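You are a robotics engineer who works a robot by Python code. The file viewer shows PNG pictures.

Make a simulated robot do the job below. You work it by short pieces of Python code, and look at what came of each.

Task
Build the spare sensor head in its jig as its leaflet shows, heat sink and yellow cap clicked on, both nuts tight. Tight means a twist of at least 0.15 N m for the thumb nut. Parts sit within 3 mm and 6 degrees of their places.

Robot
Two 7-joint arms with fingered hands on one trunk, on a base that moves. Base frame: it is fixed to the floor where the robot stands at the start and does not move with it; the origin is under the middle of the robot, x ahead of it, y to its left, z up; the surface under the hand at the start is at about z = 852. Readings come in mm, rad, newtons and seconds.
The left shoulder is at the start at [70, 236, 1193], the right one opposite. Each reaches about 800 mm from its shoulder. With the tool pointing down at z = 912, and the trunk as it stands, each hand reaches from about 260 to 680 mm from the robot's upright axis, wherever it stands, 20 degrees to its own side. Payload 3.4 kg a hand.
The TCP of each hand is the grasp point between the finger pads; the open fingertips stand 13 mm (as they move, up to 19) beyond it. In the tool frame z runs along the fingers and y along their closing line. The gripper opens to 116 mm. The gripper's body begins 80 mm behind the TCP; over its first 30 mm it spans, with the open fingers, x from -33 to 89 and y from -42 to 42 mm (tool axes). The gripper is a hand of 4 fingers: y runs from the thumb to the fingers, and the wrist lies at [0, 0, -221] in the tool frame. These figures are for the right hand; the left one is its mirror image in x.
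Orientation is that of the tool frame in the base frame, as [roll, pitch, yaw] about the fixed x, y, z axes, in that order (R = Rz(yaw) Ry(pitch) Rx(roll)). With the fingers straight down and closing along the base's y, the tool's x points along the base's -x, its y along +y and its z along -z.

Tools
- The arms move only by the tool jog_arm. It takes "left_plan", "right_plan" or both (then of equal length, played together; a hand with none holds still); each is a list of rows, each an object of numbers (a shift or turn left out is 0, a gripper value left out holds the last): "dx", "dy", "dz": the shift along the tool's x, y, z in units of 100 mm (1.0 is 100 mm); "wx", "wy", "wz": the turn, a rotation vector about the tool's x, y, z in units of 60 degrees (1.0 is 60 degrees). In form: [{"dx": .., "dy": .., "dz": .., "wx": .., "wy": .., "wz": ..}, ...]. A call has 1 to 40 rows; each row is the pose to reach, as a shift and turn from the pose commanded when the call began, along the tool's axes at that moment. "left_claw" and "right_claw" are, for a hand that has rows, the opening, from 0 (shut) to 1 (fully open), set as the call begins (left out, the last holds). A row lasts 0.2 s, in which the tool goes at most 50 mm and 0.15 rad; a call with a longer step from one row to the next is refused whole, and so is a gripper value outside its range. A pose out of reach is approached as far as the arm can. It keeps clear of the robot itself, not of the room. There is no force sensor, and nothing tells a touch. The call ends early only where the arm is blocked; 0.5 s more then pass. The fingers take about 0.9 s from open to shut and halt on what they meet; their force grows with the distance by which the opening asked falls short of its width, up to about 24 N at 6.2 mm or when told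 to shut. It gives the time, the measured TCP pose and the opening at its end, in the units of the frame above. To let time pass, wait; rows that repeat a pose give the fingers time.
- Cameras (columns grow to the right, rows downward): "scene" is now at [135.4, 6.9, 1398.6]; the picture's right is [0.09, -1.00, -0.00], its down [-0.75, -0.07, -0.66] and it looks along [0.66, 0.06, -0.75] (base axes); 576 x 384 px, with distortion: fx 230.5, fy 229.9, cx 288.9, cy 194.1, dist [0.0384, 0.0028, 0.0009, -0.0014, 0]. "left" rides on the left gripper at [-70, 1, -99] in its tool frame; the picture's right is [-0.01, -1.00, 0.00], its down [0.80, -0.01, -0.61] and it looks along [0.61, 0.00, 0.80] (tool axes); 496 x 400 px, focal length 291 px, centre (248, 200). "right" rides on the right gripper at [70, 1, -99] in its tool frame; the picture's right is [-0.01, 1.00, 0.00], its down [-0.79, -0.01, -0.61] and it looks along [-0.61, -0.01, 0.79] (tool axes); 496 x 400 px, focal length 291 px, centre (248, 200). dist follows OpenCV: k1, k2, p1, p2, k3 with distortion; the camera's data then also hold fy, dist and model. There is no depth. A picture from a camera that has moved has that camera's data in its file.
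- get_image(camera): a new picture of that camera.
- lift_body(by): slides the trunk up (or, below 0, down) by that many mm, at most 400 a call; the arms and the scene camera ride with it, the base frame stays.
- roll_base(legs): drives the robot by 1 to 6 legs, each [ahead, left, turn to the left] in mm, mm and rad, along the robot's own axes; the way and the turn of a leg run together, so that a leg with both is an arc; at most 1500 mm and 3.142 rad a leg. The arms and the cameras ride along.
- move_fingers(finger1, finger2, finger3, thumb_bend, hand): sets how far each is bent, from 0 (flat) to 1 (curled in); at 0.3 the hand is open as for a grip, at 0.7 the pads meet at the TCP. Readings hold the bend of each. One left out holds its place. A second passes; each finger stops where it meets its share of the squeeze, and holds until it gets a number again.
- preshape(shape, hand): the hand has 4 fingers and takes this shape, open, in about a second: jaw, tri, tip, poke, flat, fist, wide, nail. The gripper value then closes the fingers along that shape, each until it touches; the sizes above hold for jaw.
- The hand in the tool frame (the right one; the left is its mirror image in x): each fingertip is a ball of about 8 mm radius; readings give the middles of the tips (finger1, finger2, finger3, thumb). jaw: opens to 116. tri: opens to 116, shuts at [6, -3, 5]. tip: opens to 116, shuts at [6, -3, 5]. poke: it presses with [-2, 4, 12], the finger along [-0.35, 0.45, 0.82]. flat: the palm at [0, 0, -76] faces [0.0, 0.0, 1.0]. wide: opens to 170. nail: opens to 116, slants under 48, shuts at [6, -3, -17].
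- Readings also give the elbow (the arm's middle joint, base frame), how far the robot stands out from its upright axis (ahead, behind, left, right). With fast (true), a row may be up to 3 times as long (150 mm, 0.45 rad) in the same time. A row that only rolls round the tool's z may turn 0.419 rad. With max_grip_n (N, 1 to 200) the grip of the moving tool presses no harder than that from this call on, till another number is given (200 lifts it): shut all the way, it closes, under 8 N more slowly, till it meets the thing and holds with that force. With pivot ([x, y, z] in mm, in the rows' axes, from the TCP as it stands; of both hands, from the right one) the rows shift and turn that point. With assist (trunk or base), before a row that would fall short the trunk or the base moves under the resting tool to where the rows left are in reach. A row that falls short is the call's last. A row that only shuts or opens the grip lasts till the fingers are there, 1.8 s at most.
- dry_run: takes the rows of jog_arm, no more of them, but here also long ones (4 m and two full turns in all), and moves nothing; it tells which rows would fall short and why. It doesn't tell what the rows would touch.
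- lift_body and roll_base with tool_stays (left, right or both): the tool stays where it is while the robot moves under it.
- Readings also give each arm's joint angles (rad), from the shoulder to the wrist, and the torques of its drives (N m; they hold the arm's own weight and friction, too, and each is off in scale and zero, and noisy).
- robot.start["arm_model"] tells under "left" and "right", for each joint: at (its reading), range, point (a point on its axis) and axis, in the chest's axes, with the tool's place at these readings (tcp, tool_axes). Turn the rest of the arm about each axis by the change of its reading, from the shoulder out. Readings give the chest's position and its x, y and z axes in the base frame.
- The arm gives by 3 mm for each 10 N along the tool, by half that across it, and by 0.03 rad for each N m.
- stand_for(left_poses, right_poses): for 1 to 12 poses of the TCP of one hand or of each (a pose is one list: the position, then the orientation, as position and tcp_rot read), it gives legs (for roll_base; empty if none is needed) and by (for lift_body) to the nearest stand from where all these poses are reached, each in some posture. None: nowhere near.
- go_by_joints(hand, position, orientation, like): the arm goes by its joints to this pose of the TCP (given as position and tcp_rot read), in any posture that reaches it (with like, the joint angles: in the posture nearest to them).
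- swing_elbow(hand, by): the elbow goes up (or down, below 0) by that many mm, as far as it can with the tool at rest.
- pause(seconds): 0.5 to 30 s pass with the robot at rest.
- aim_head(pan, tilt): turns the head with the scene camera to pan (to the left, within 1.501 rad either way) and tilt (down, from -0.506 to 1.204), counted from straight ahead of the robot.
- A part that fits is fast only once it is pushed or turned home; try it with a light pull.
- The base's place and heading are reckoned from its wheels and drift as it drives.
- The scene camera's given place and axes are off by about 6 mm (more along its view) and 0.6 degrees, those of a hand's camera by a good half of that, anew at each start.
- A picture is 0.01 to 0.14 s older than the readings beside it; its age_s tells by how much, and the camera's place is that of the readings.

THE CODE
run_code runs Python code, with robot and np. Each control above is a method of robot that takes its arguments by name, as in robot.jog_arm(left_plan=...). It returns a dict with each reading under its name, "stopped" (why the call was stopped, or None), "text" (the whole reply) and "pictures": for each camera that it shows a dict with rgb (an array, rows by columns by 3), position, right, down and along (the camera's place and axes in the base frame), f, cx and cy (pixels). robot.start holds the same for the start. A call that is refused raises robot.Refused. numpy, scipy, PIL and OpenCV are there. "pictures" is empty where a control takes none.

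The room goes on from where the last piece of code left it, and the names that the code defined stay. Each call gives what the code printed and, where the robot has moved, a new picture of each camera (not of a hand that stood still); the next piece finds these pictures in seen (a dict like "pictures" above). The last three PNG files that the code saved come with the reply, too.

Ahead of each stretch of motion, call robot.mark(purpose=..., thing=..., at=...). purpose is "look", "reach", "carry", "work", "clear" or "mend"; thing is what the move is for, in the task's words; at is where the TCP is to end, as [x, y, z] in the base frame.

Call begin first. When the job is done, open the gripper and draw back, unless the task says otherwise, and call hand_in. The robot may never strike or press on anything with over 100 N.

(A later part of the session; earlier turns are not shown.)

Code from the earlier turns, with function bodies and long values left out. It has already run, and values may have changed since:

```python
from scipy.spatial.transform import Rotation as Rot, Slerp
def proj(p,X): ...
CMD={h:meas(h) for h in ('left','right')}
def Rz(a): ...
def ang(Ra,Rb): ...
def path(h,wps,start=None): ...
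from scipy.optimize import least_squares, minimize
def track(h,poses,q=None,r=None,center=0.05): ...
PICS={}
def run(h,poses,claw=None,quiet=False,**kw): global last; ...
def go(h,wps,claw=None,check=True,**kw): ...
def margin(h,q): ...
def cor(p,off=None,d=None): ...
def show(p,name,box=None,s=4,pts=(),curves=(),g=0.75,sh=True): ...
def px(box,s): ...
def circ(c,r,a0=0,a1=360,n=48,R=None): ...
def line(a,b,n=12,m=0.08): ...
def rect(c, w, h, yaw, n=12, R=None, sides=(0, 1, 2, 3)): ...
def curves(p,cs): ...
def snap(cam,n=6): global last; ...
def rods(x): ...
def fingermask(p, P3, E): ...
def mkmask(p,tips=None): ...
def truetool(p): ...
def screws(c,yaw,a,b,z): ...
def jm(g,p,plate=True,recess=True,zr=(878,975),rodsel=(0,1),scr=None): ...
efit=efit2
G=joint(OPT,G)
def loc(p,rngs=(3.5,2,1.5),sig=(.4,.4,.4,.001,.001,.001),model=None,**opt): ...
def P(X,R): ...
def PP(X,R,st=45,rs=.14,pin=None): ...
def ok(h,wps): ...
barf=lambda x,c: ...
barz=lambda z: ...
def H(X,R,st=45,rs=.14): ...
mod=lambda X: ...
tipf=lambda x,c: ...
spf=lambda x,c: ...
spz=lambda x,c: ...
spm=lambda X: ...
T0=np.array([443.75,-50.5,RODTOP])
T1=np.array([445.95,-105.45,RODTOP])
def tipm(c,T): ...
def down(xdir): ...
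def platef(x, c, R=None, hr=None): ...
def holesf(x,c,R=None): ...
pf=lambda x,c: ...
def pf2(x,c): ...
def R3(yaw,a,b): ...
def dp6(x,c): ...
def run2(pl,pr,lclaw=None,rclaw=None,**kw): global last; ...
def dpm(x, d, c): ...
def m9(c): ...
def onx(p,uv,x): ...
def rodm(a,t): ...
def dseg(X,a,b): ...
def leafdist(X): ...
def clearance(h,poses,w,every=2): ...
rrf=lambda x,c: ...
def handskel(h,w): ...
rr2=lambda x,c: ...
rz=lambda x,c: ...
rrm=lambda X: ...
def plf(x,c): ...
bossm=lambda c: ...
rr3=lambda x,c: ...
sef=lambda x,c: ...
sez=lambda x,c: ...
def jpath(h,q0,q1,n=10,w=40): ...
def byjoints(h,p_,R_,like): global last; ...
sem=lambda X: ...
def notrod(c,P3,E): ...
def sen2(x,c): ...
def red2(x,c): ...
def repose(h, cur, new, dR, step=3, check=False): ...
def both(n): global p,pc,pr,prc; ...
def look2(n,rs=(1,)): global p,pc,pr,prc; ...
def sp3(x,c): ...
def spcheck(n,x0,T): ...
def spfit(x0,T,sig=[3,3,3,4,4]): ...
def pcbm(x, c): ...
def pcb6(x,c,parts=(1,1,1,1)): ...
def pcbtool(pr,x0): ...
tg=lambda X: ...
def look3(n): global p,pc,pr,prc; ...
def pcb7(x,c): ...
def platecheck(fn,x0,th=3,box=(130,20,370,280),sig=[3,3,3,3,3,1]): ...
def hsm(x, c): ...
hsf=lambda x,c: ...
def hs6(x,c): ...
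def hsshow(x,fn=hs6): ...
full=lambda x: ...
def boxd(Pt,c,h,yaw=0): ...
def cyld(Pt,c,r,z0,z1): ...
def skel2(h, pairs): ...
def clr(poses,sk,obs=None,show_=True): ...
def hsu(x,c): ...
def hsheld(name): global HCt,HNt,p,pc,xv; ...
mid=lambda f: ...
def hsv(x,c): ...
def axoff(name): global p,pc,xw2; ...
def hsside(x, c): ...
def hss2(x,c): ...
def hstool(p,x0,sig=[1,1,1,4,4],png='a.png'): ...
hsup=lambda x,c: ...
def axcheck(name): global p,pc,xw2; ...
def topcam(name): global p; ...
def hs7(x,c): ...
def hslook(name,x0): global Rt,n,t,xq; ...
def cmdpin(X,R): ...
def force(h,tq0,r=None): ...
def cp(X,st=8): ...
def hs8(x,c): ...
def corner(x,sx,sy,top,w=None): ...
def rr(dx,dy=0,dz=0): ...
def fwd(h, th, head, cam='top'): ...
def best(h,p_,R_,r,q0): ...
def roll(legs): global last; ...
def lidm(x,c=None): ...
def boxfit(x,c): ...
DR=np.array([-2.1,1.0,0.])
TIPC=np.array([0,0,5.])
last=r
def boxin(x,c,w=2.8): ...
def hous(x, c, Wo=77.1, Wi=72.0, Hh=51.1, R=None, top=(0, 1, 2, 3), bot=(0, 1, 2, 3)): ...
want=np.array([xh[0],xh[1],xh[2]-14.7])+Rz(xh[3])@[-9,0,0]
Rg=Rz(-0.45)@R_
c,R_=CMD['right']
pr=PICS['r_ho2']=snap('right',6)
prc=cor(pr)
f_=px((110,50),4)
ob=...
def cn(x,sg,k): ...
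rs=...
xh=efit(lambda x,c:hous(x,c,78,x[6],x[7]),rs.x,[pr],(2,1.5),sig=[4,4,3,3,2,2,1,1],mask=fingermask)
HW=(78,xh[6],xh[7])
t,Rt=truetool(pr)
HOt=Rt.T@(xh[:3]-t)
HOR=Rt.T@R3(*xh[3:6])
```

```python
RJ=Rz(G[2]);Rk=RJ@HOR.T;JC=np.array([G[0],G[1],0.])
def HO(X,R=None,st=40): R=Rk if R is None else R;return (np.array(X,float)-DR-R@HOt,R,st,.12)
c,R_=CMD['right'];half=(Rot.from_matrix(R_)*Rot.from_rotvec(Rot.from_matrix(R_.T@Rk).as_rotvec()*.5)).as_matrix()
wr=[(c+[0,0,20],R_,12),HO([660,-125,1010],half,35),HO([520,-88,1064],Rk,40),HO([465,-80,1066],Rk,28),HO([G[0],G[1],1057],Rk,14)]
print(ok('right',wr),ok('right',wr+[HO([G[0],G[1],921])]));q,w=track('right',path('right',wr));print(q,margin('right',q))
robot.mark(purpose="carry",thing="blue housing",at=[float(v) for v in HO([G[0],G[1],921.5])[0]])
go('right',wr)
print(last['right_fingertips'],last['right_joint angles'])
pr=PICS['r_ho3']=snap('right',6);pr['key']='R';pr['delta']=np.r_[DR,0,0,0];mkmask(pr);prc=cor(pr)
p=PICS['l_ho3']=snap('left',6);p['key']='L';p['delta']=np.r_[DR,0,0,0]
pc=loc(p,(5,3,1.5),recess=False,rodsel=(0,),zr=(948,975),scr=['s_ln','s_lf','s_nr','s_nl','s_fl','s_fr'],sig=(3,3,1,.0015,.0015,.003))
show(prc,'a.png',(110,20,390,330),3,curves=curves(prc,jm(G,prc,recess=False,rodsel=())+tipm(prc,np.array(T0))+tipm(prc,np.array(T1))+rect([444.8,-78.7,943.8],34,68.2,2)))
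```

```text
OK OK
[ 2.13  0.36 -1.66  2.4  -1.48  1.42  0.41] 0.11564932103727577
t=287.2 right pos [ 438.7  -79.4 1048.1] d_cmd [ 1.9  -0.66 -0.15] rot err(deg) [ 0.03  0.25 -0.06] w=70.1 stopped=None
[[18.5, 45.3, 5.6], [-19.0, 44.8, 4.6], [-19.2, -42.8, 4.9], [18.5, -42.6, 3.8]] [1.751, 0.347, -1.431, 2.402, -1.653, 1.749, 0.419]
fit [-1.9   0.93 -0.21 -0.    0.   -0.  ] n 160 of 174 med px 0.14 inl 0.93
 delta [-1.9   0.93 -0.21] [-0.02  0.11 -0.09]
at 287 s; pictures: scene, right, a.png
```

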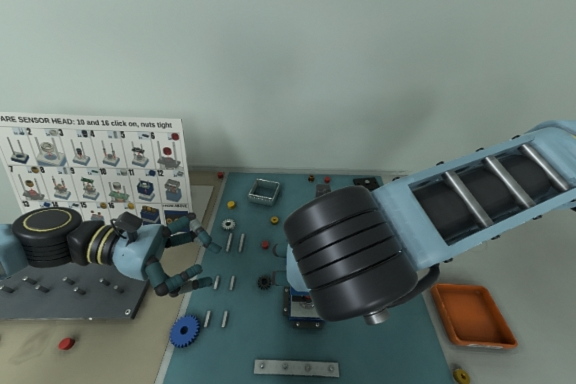

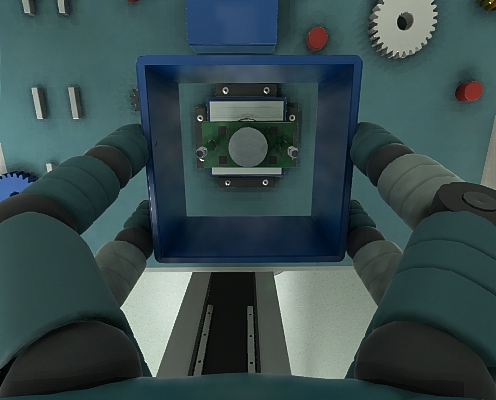

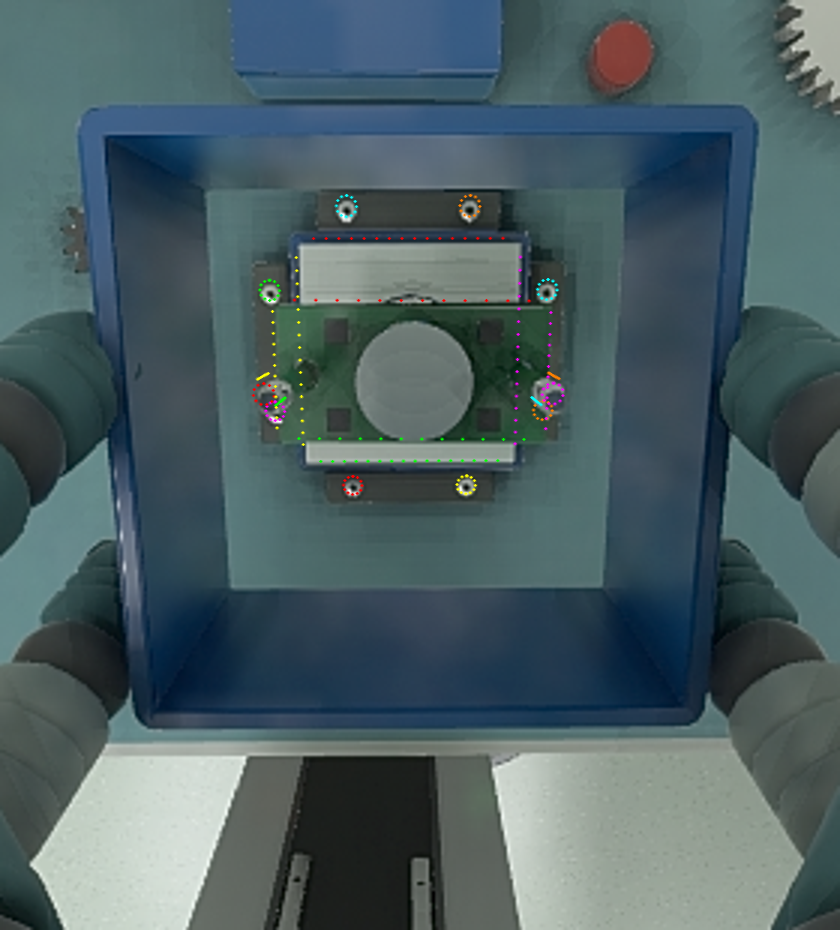

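```python
def jigtop(c,scr=None,gs=(0,2),tips=True,pcb=False):
    o=[(k,1) for i,k in enumerate(rect([G[0],G[1],G[3]],G[4],G[4],G[2],16)) if i in gs]
    for k,s_ in screws(G[:2],G[2],G[8],G[9],G[10]).items():
        if scr is None or k in scr: o.append((circ(s_,G[11],n=13),1))
    return o
def hocheck(name,scr,gs=(0,2),box=(110,20,390,330),x0=None,d0=None):
    global pr,prc,xh,t,Rt
    pr=PICS['r_'+name]=snap('right',6);pr['key']='R';mkmask(pr)
    d=efit(lambda x,c:jigtop(c,scr,gs),np.r_[DR+[0,0,1],0,0,0] if d0 is None else d0,[pr],(4,2,1.5),sig=(2,2,1.5,.002,.002,.003),camfn=lambda x,i:cor(pr,None,x))
    pr['delta']=d;prc=cor(pr);t,Rt=truetool(pr)
    X=t+Rt@HOt;e=Rot.from_matrix(Rt@HOR).as_euler('ZXY',degrees=True)
    xh=efit(lambda x,c:hous(x,c,*HW),[*X,*e],[pr],(2,1.5),sig=[1,1,1,1,1,1],mask=fingermask)
    b=xh[:3]-R3(*xh[3:6])[:,2]*HW[2];print('bottom',b,'err',b[:2]-G[:2],'yaw err',round(xh[3]-G[2],2),'tilt',xh[4:6])
    show(prc,'a.png',box,3,curves=curves(prc,jigtop(prc,scr,gs)+hous(xh,prc,*HW)));return b
b=hocheck('ho3',['s_fl','s_fr','s_nl','s_nr','s_lf','s_rf'])
def hofix(b,z,step=10,gain=1.):
    dR=Rz(G[2])@R3(*xh[3:6]).T
    c,R_=CMD['right'];new=np.array([b[0]+gain*(G[0]-b[0]),b[1]+gain*(G[1]-b[1]),z]);b_=b-DR;n_=new-DR
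    p1=n_+dR@(c-b_);return p1,dR@R_
p1,R1_=hofix(b,952)
go('right',[(p1+[0,0,b[2]-952-6],R1_,6),(p1,R1_,14)])
b=hocheck('ho4',['s_fl','s_fr','s_nl','s_nr','s_lf','s_rf'],d0=pr['delta'])
```

```text
fit [-0.96  1.13  2.88  0.   -0.   -0.  ] n 110 of 110 med px 0.18 inl 1.0
fit [ 445.94  -79.29 1059.16    2.3     0.05    0.34] n 44 of 112 med px 0.08 inl 0.93
bottom [ 445.63  -79.25 1006.77] err [ 0.85 -1.37] yaw err -0.08 tilt [0.05 0.34]
t=288.9 right pos [436.2 -77.6 994.5] d_cmd [ 0.5  -0.24  1.09] rot err(deg) [0.15 0.14 0.  ] w=70.1 stopped=None
fit [-1.94  0.52  2.58 -0.   -0.   -0.  ] n 98 of 110 med px 0.18 inl 0.86
fit [ 444.19  -76.15 1004.67    2.36    0.44    0.02] n 50 of 112 med px 0.14 inl 0.88
bottom [444.16 -75.75 952.29] err [-0.62  2.14] yaw err -0.02 tilt [0.44 0.02]
at 289 s; pictures: scene, right, a.png
```

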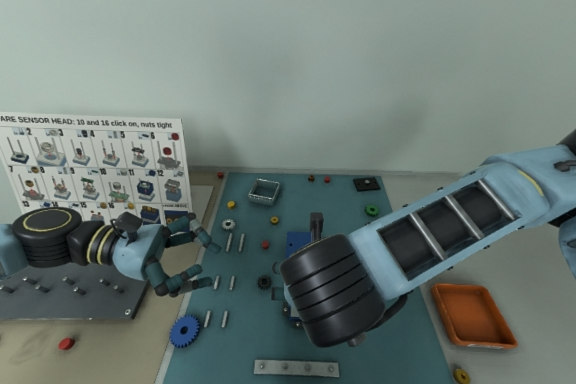

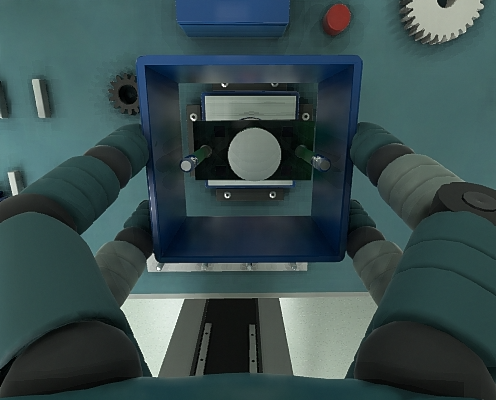

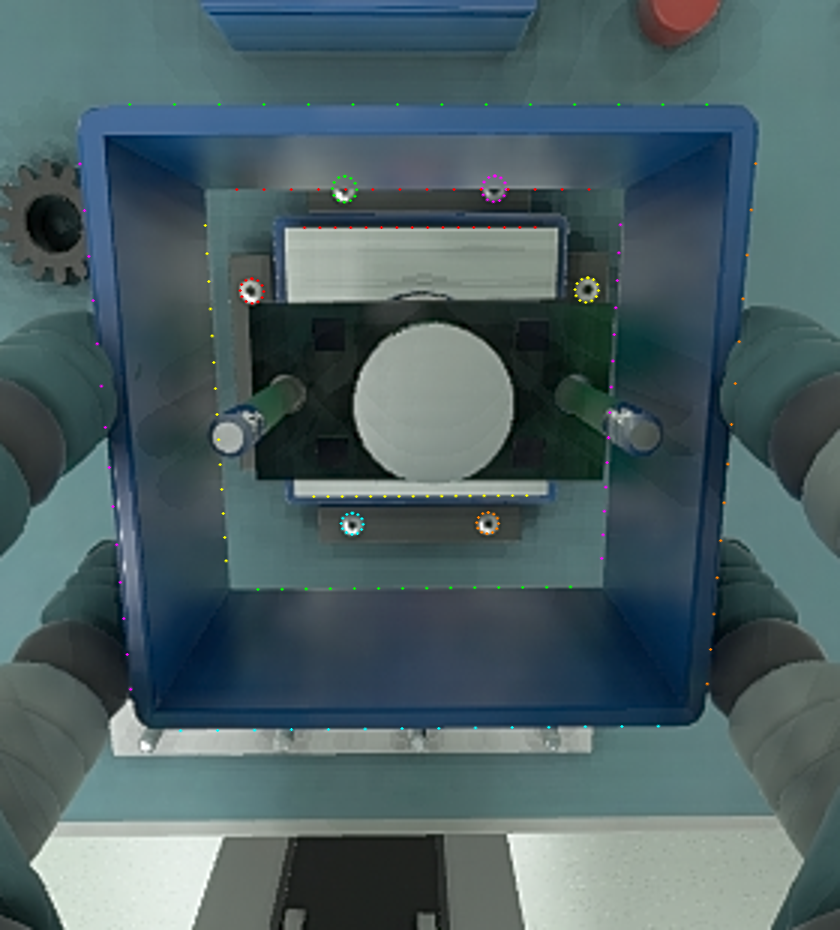

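```python
q=snap('right',4);show(q,'a.png',None,2)
ql=snap('left',4);show(ql,'b.png',None,2)
qs=snap('scene',4);show(qs,'c.png',None,2)
```

```text
at 289 s; pictures: a.png, b.png, c.png
```

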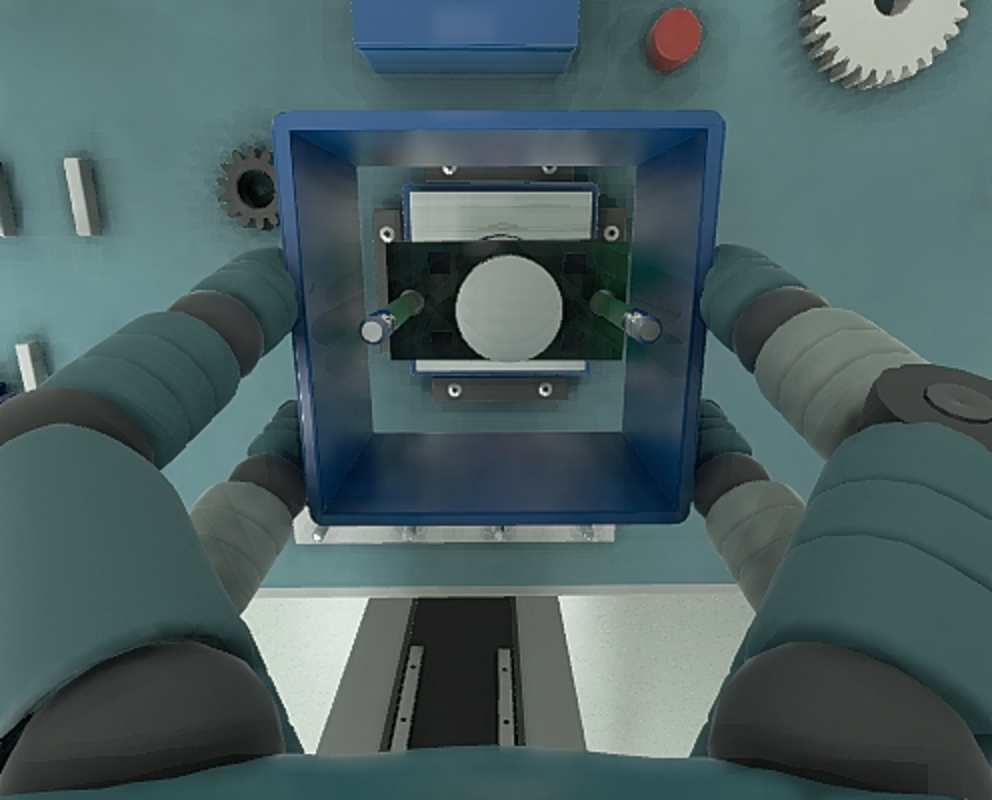

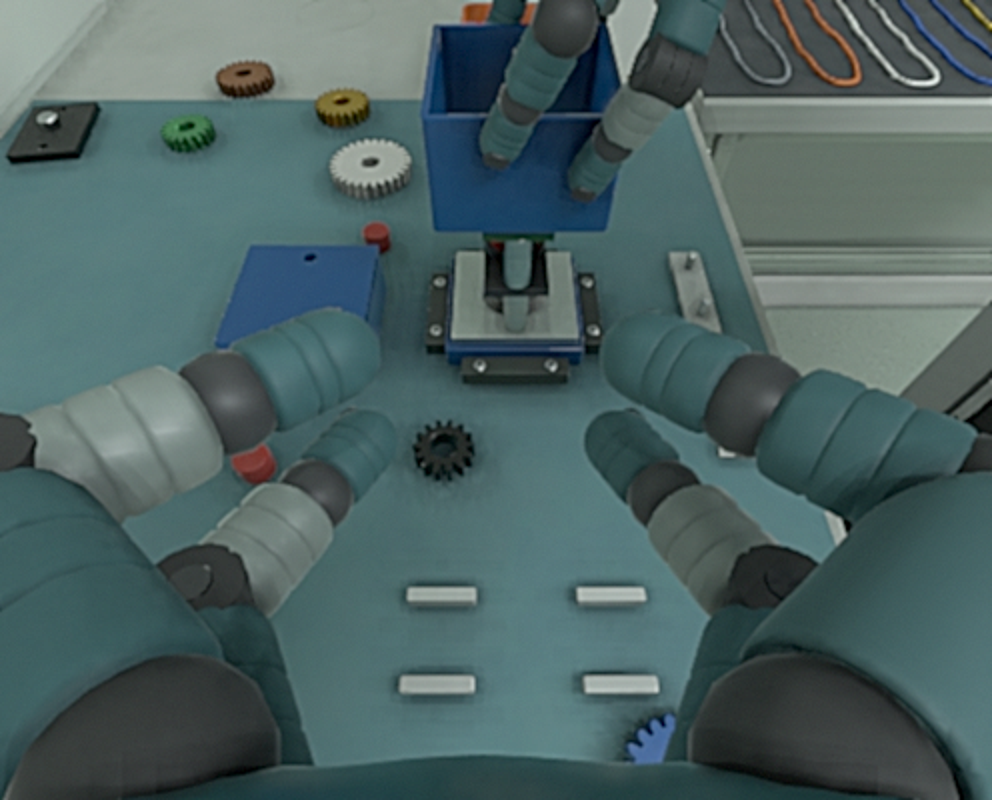

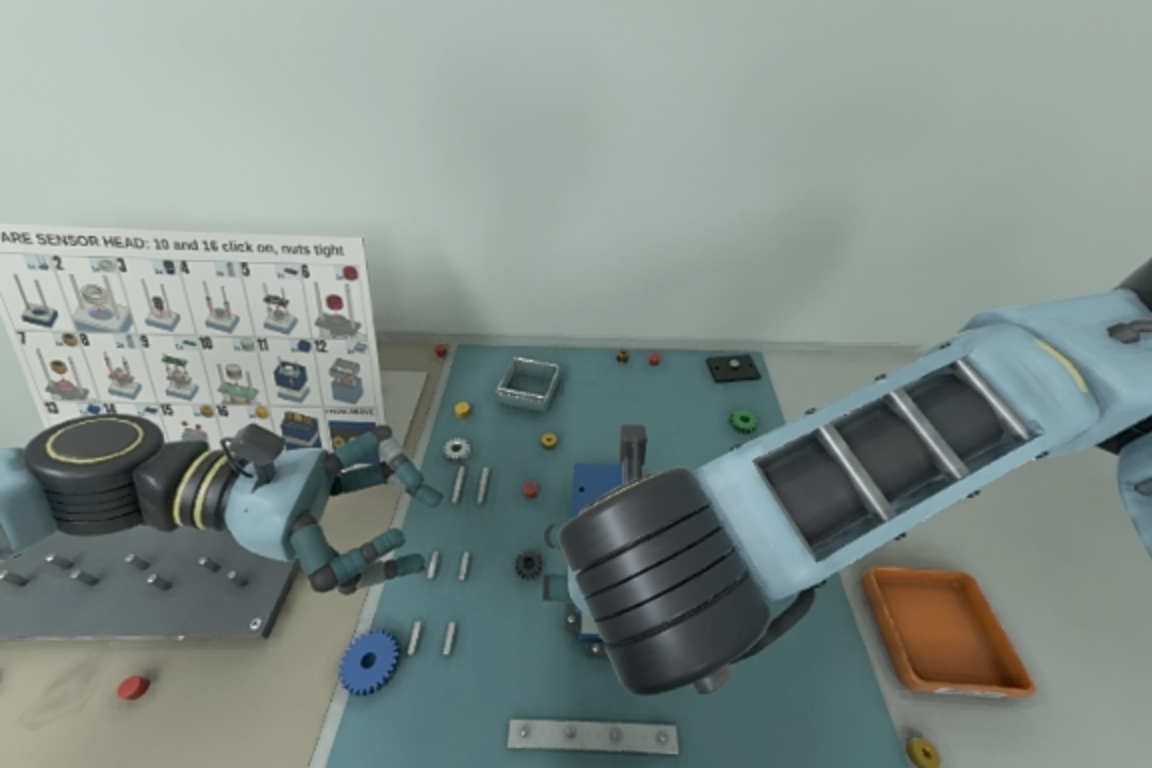

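```python
S=screws(G[:2],G[2],G[8],G[9],G[10])
for k,s_ in S.items(): print(k,s_,proj(prc,np.array([s_])))
p1,R1_=hofix(b,947,gain=1.1)
print(p1-CMD['right'][0],np.degrees(ang(R1_,CMD['right'][1])))
print(xh)
print([k for k in PICS.keys()][-12:])
```

```text
s_fl [489.99 -55.99 863.41] [224.36  82.58]
s_fr [491.65 -95.94 863.41] [274.21  82.47]
s_nl [397.91 -59.82 863.41] [226.9  194.09]
s_nr [399.57 -99.77 863.41] [272.04 193.87]
s_lf [462.84 -31.01 863.41] [193.48 116.53]
s_ln [422.89 -32.67 863.41] [195.91 164.85]
s_rf [ 466.67 -123.09  863.41] [305.08 116.2 ]
s_rn [ 426.72 -124.75  863.41] [302.82 164.41]
[ 0.66 -2.03 -5.29] 0.4449236455144677
[ 444.19  -76.15 1004.67    2.36    0.44    0.02]
['r_hs33', 'l_hs34', 'r_hs34', 's8', 's9', 'l_ho0', 'r_ho0', 'r_ho1', 'r_ho2', 'r_ho3', 'l_ho3', 'r_ho4']
at 289 s; pictures: none, as the robot has not moved
```

```python
robot.mark(purpose='carry',thing='blue housing',at=[436.5,-79.8,911])
p1,R1_=hofix(b,947.5,gain=1.1)
p1=p1+np.array([0,-0.3,0])
go('right',[(p1,R1_,3,.03)])
b=hocheck('ho5',['s_fl','s_fr','s_nl','s_nr','s_lf','s_rf'],d0=pr['delta'])
```

```text
t=289.7 right pos [437.7 -79.5 989.9] d_cmd [1.34 0.2  1.28] rot err(deg) [-0.    0.37 -0.14] w=70.1 stopped=None
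fit [-1.82  1.65  2.73  0.    0.    0.  ] n 98 of 110 med px 0.19 inl 0.82
fit [444.87 -78.87 999.56   2.38  -0.6    0.02] n 44 of 112 med px 0.11 inl 0.89
bottom [444.88 -79.43 947.18] err [ 0.1  -1.54] yaw err 0.0 tilt [-0.6   0.02]
at 290 s; pictures: scene, right, a.png
```

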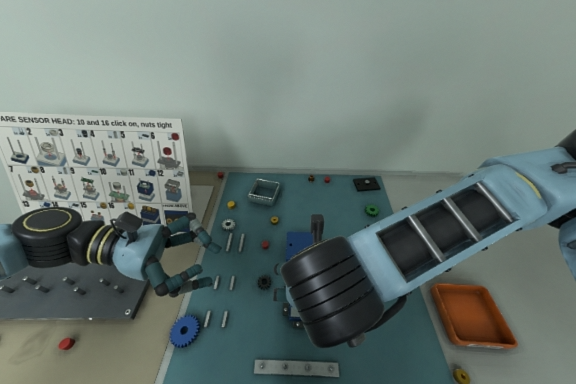

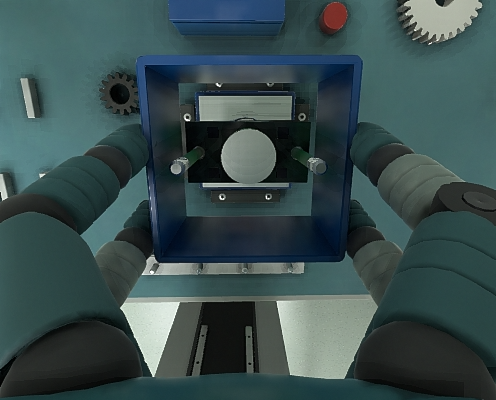

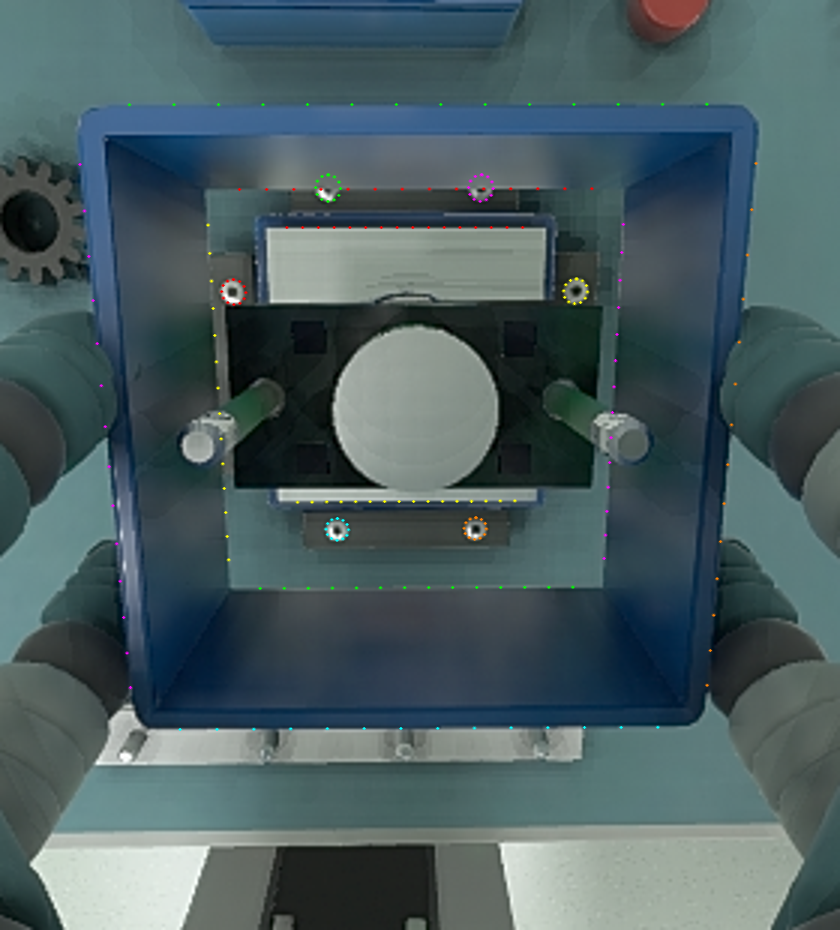

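```python
c,R_=CMD['right']
go('right',[(c+[0,0.1,-12],R_,4),(c+[0,0.7,-64],R_,8)])
print(last['right_joint torques'])
q=snap('right',4);show(q,'b.png',(110,20,390,330),3)
ql=PICS['l_ho6']=snap('left',6);show(ql,'c.png',(150,20,370,240),4)
```

```text
t=292.3 right pos [438.9 -78.4 925.6] d_cmd [2.54 0.6  0.98] rot err(deg) [-0.    0.37 -0.14] w=70.1 stopped=None
[8.4, 0.8, 4.68, 0.0, -0.54, 0.25, -0.01]
at 292 s; pictures: scene, right, b.png, c.png
```

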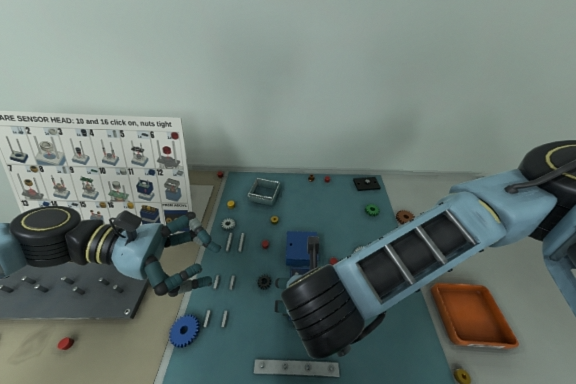

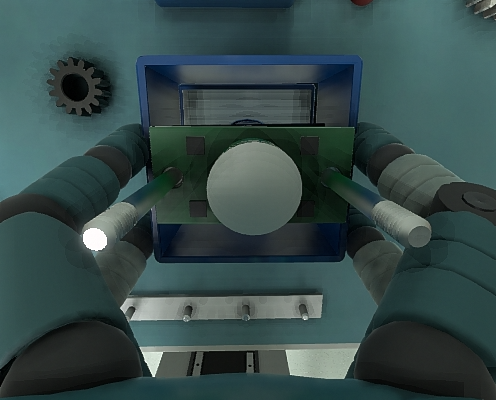

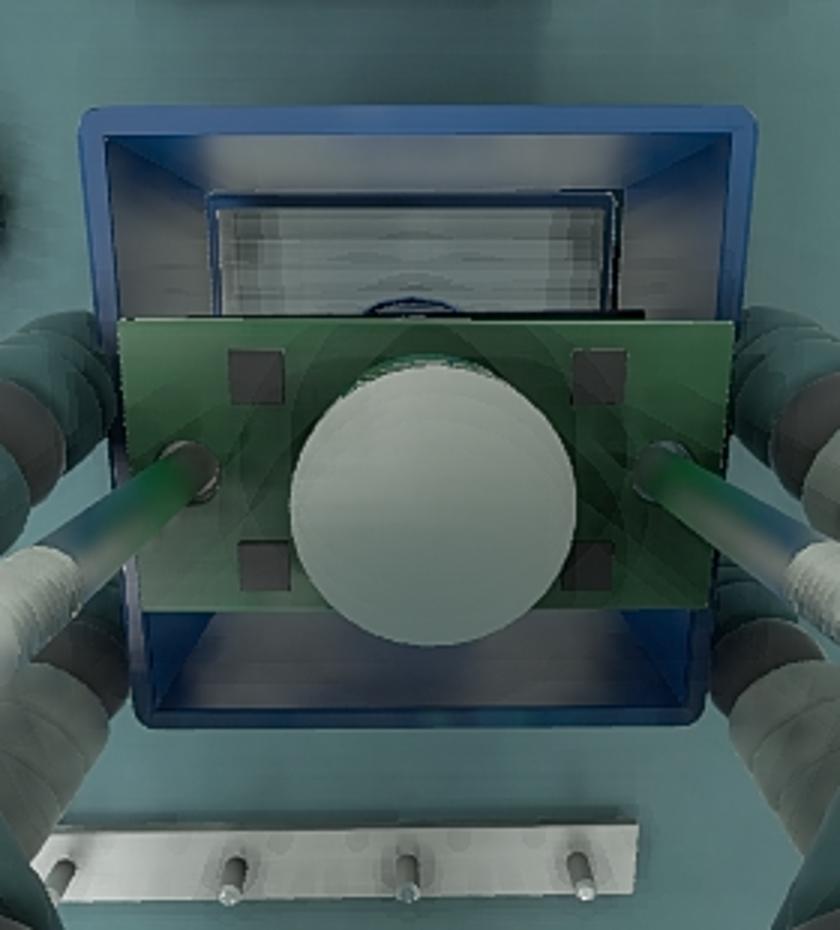

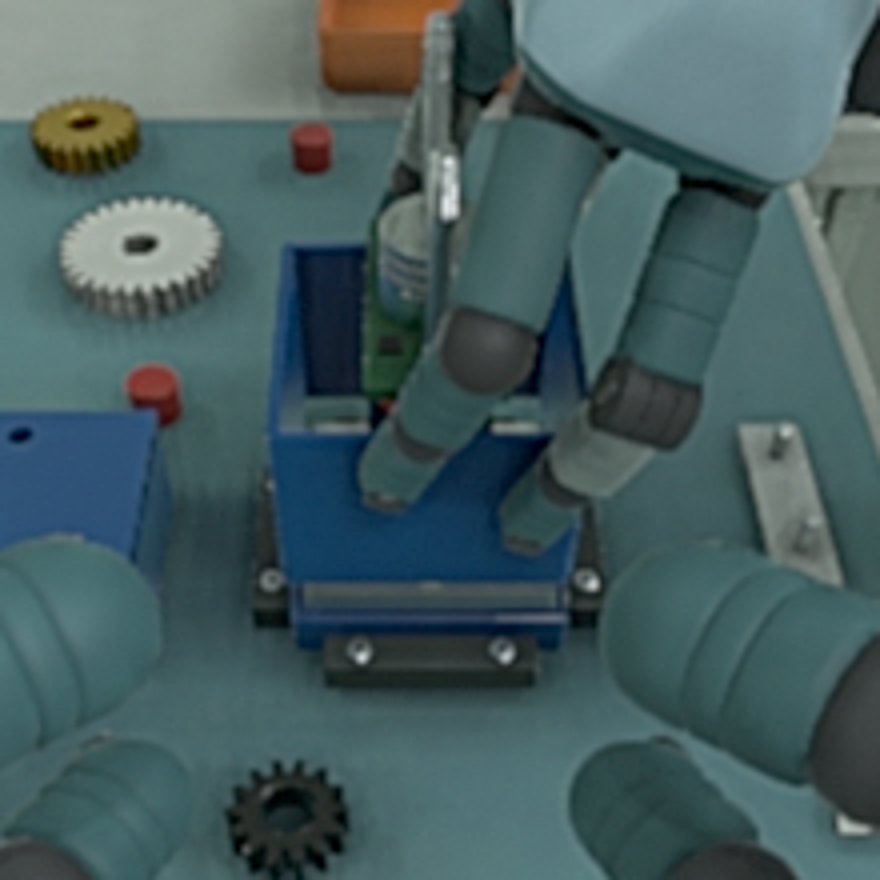

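```python
d0=pr['delta'].copy()
pr=PICS['r_ho6']=snap('right',6);pr['key']='R';mkmask(pr)
def m6(c):
    rs=rect([G[0],G[1],G[3]],G[4],G[4],G[2],16)
    Rg=Rz(G[2]);c0=np.array([G[0],G[1],G[3]]);hw=G[4]/2
    o=[(rs[0],1),(line(c0+Rg@[hw-2,hw,0],c0+Rg@[20,hw,0],8),1),(line(c0+Rg@[20,-hw,0],c0+Rg@[hw-2,-hw,0],8),1)]
    return o
d=efit(lambda x,c:m6(c),d0,[pr],(4,2,1.5),sig=(2,2,1.,.001,.001,.003),camfn=lambda x,i:cor(pr,None,x))
pr['delta']=d;prc=cor(pr);t,Rt=truetool(pr)
X=t+Rt@HOt;e=Rot.from_matrix(Rt@HOR).as_euler('ZXY',degrees=True);print(X,e,X-(Rt@HOR)[:,2]*HW[2])
def hous2(x,c):
    R_=R3(x[3],x[4],x[5]);c0=np.array(x[:3]);n=R_[:,2]
    a=rect(c0,HW[0],HW[0],0,14,R_);b_=rect(c0-n*HW[2],HW[1],HW[1],0,14,R_)
    return [(a[0],(-1,-1,1)),(a[2],(-1,-1,1)),(a[1][:3],(-1,-1,1)),(a[3][-3:],(-1,-1,1)),(b_[0],(1,1,-2))]
xh=efit(hous2,[*X,*e],[pr],(2,1.5),sig=[1,1,1,.5,.3,.3],mask=fingermask)
b=xh[:3]-R3(*xh[3:6])[:,2]*HW[2];print('bottom',b,'err',b[:2]-G[:2],'yaw err',round(xh[3]-G[2],2),'tilt',xh[4:6])
show(prc,'a.png',(160,60,340,150),6,curves=curves(prc,m6(prc)+hous(xh,prc,*HW)))
show(prc,'b.png',(160,60,340,150),6)
```

```text
fit [-3.18  1.04  2.91  0.    0.    0.  ] n 32 of 32 med px 0.08 inl 1.0
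[446.48 -78.04 935.74] [ 2.52 -0.51  0.02] [446.48 -78.51 883.35]
fit [446.5  -77.92 935.75   2.53  -0.59   0.05] n 34 of 48 med px 0.11 inl 0.85
bottom [446.48 -78.46 883.37] err [ 1.7  -0.58] yaw err 0.15 tilt [-0.59  0.05]
at 292 s; pictures: a.png, b.png
```

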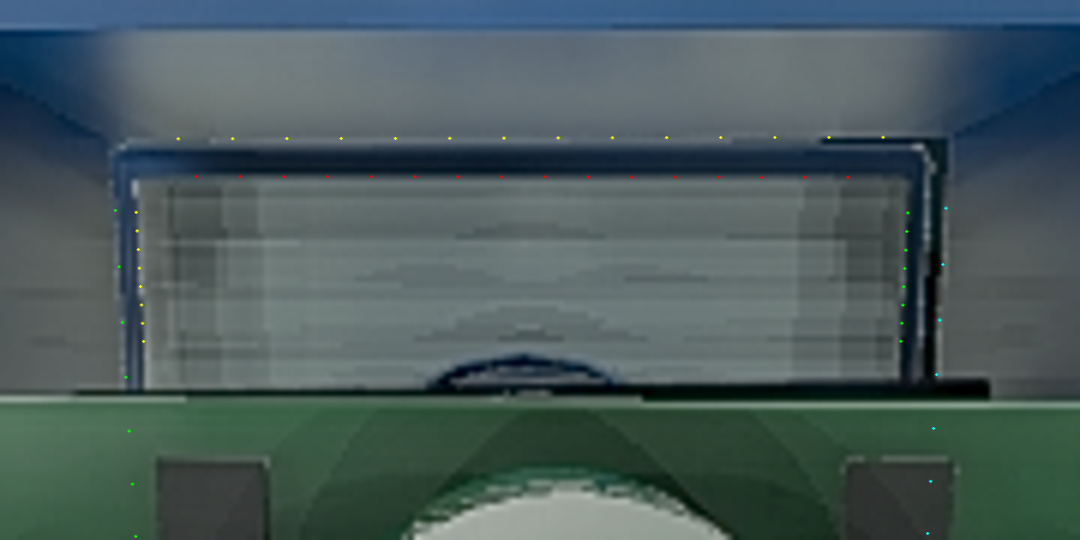

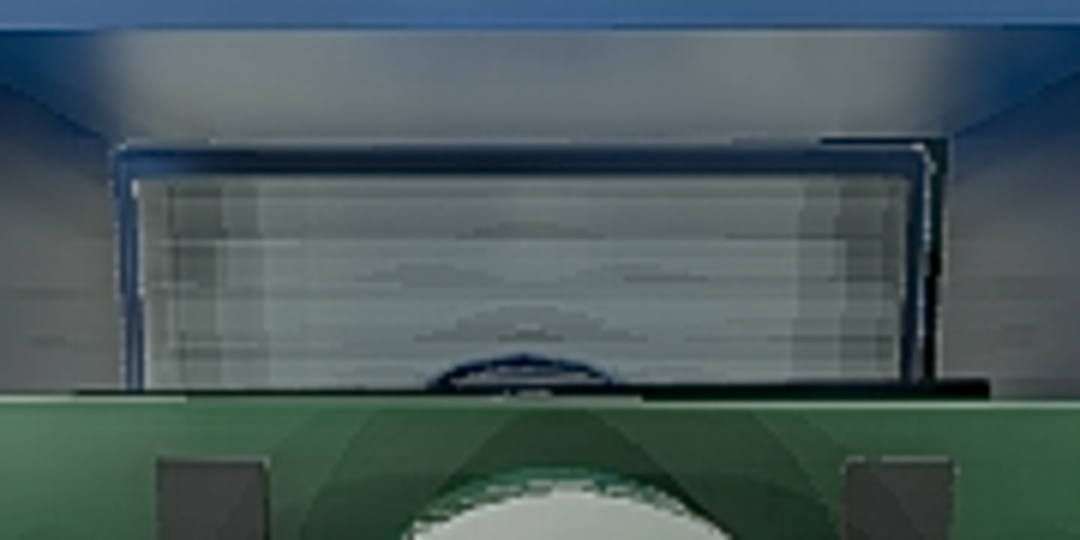

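```python
pl=PICS['l_ho6'];pl['key']='L';mkmask(pl)
def m6l(c):
    o=[]
    for k,s_ in screws(G[:2],G[2],G[8],G[9],G[10]).items():
        if k in('s_lf','s_ln','s_fl','s_nl'): o.append((circ(s_,G[11],n=13),1))
    return o
d=efit(lambda x,c:m6l(c),np.r_[DR,0,0,0],[pl],(4,2,1.5),sig=(2,2,1.5,.002,.002,.002),camfn=lambda x,i:cor(pl,None,x))
pl['delta']=d;plc=cor(pl)
def housL(x,c):
    R_=R3(x[3],x[4],x[5]);c0=np.array(x[:3]);n=R_[:,2];hw=HW[0]/2
    Pp=lambda a,b_,z:c0+R_@[a,b_,z]
    return [(line(Pp(hw,hw,-4),Pp(hw,hw,-48),10),(-1,-1,1)),(line(Pp(-hw,hw,-48),Pp(-hw,hw,-30),6),(-1,-1,1)),(line(Pp(hw-3,hw,-HW[2]),Pp(-hw+3,hw,-HW[2]),12),(-1,-1,1))]
show(plc,'a.png',(195,110,315,200),8,curves=curves(plc,m6l(plc)+housL(xh,plc)+[(k,1) for k in rect([G[0],G[1],G[3]],G[4],G[4],G[2],16)]))
show(plc,'b.png',(195,110,315,200),8)
```

```text
fit [-2.46  0.01 -0.46  0.    0.   -0.  ] n 49 of 52 med px 0.2 inl 0.88
at 292 s; pictures: a.png, b.png
```

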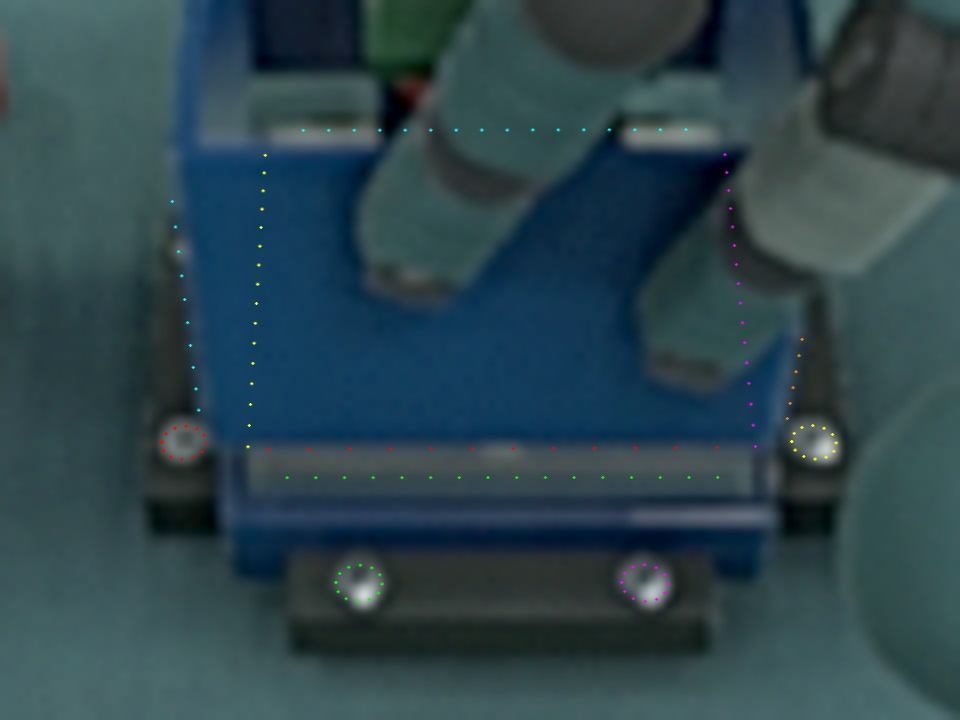

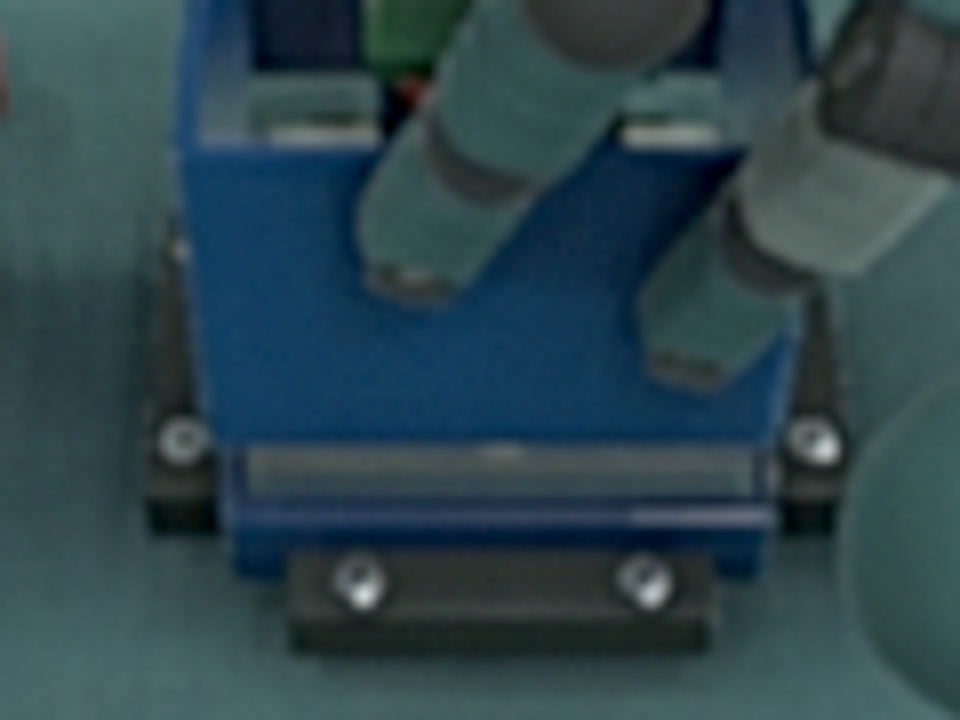

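```python
def hochk2(name):
    global pr,prc,xh,b
    d0=pr['delta'].copy()
    pr=PICS['r_'+name]=snap('right',6);pr['key']='R';mkmask(pr)
    d=efit(lambda x,c:m6(c),d0,[pr],(4,2,1.5),sig=(2,2,.6,.001,.001,.003),camfn=lambda x,i:cor(pr,None,x))
    pr['delta']=d;prc=cor(pr);t,Rt=truetool(pr)
    X=t+Rt@HOt;e=Rot.from_matrix(Rt@HOR).as_euler('ZXY',degrees=True)
    xh=efit(hous2,[*X,*e],[pr],(2,1.5),sig=[1,1,1,.5,.3,.3],mask=fingermask)
    b=xh[:3]-R3(*xh[3:6])[:,2]*HW[2];print('bottom',b,'err',b[:2]-G[:2],'yaw err',round(xh[3]-G[2],2),'tilt',xh[4:6])
    show(prc,'a.png',(160,60,340,150),6,curves=curves(prc,m6(prc)+hous(xh,prc,*HW)))
    pl=PICS['l_'+name]=snap('left',6);pl['key']='L';mkmask(pl)
    pl['delta']=efit(lambda x,c:m6l(c),np.r_[DR,0,0,0],[pl],(4,2,1.5),sig=(2,2,1.5,.002,.002,.002),camfn=lambda x,i:cor(pl,None,x));plc=cor(pl)
    show(plc,'b.png',(195,110,315,200),8,curves=curves(plc,m6l(plc)+housL(xh,plc)))
c,R_=CMD['right']
go('right',[(c+[-1.6,0.55,-7.2],R_,2.5)])
hochk2('ho7')
```

```text
t=293.3 right pos [436.  -78.7 919.6] d_cmd [ 1.24 -0.25  2.18] rot err(deg) [-0.    0.37 -0.14] w=70.1 stopped=None
fit [-2.16  0.4   2.29  0.    0.    0.  ] n 27 of 32 med px 0.08 inl 0.93
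fit [444.64 -77.91 928.88   2.47  -0.65   0.12] n 34 of 48 med px 0.16 inl 0.82
bottom [444.55 -78.5  876.49] err [-0.23 -0.62] yaw err 0.09 tilt [-0.65  0.12]
fit [-2.41 -0.03 -0.45  0.    0.   -0.  ] n 50 of 52 med px 0.17 inl 0.82
at 293 s; pictures: scene, right, a.png, b.png
```

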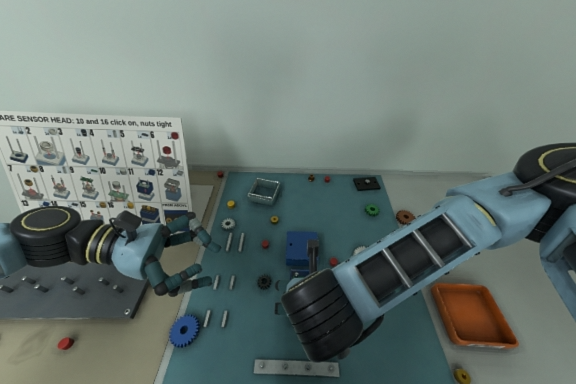

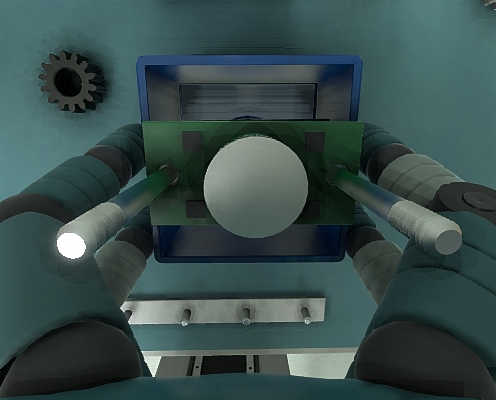

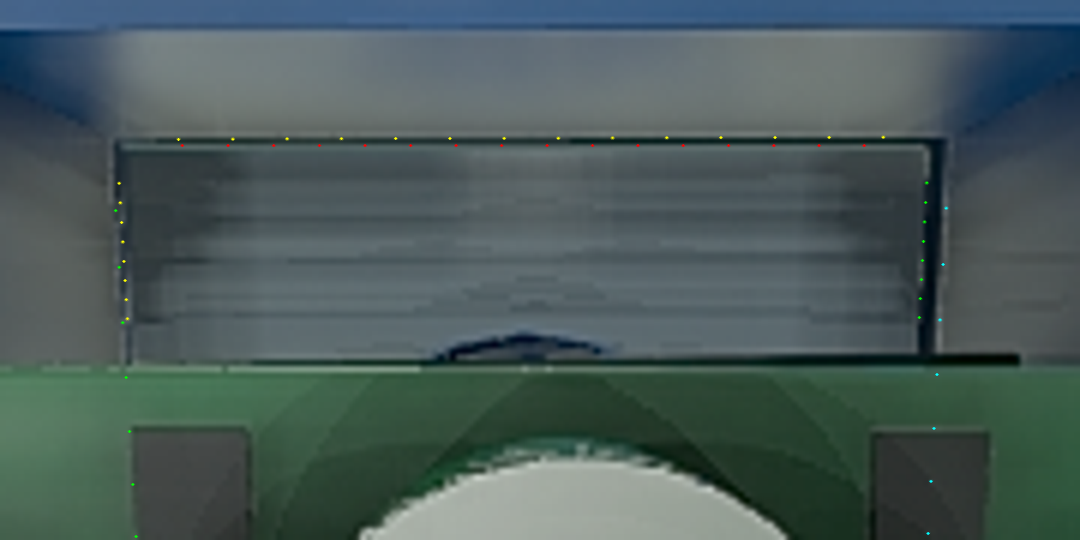

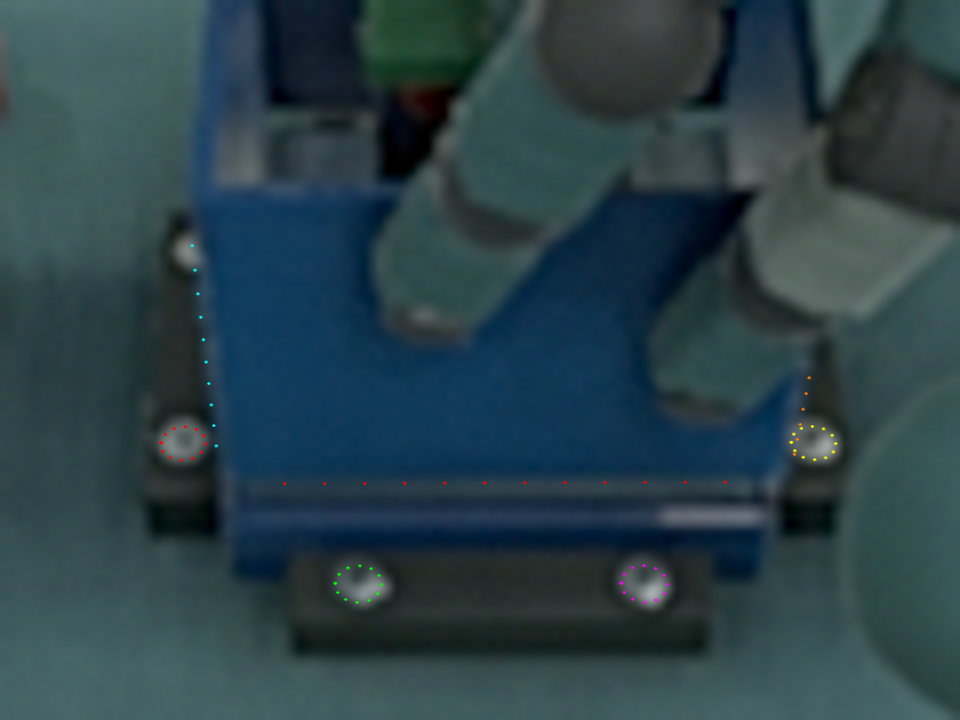

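```python
tq0=np.array(last['right_joint torques'])
c,R_=CMD['right']
go('right',[(c+[0.2,0.7,-1.2],R_,2.5),(c+[0.2,0.7,-8.5],R_,2.5)])
force('right',tq0)
hochk2('ho8')
```

```text
t=294.3 right pos [435.8 -77.8 911.3] d_cmd [ 0.84 -0.05  2.38] rot err(deg) [ 0.11  0.21 -0.21] w=70.1 stopped=None
force by the hand [-2.3 -0.7 -3.1] res [ 0.02  0.59  0.14  0.03  0.08 -0.17 -0.02]
fit [-0.85  1.53  2.32  0.    0.    0.  ] n 14 of 32 med px 0.07 inl 1.0
fit [445.09 -78.1  921.92   2.39  -0.17   0.29] n 34 of 48 med px 0.12 inl 0.94
bottom [444.83 -78.26 869.53] err [ 0.05 -0.38] yaw err 0.01 tilt [-0.17  0.29]
fit [-2.3   0.12 -0.06  0.    0.    0.  ] n 41 of 52 med px 0.21 inl 0.8
at 294 s; pictures: scene, right, a.png, b.png
```

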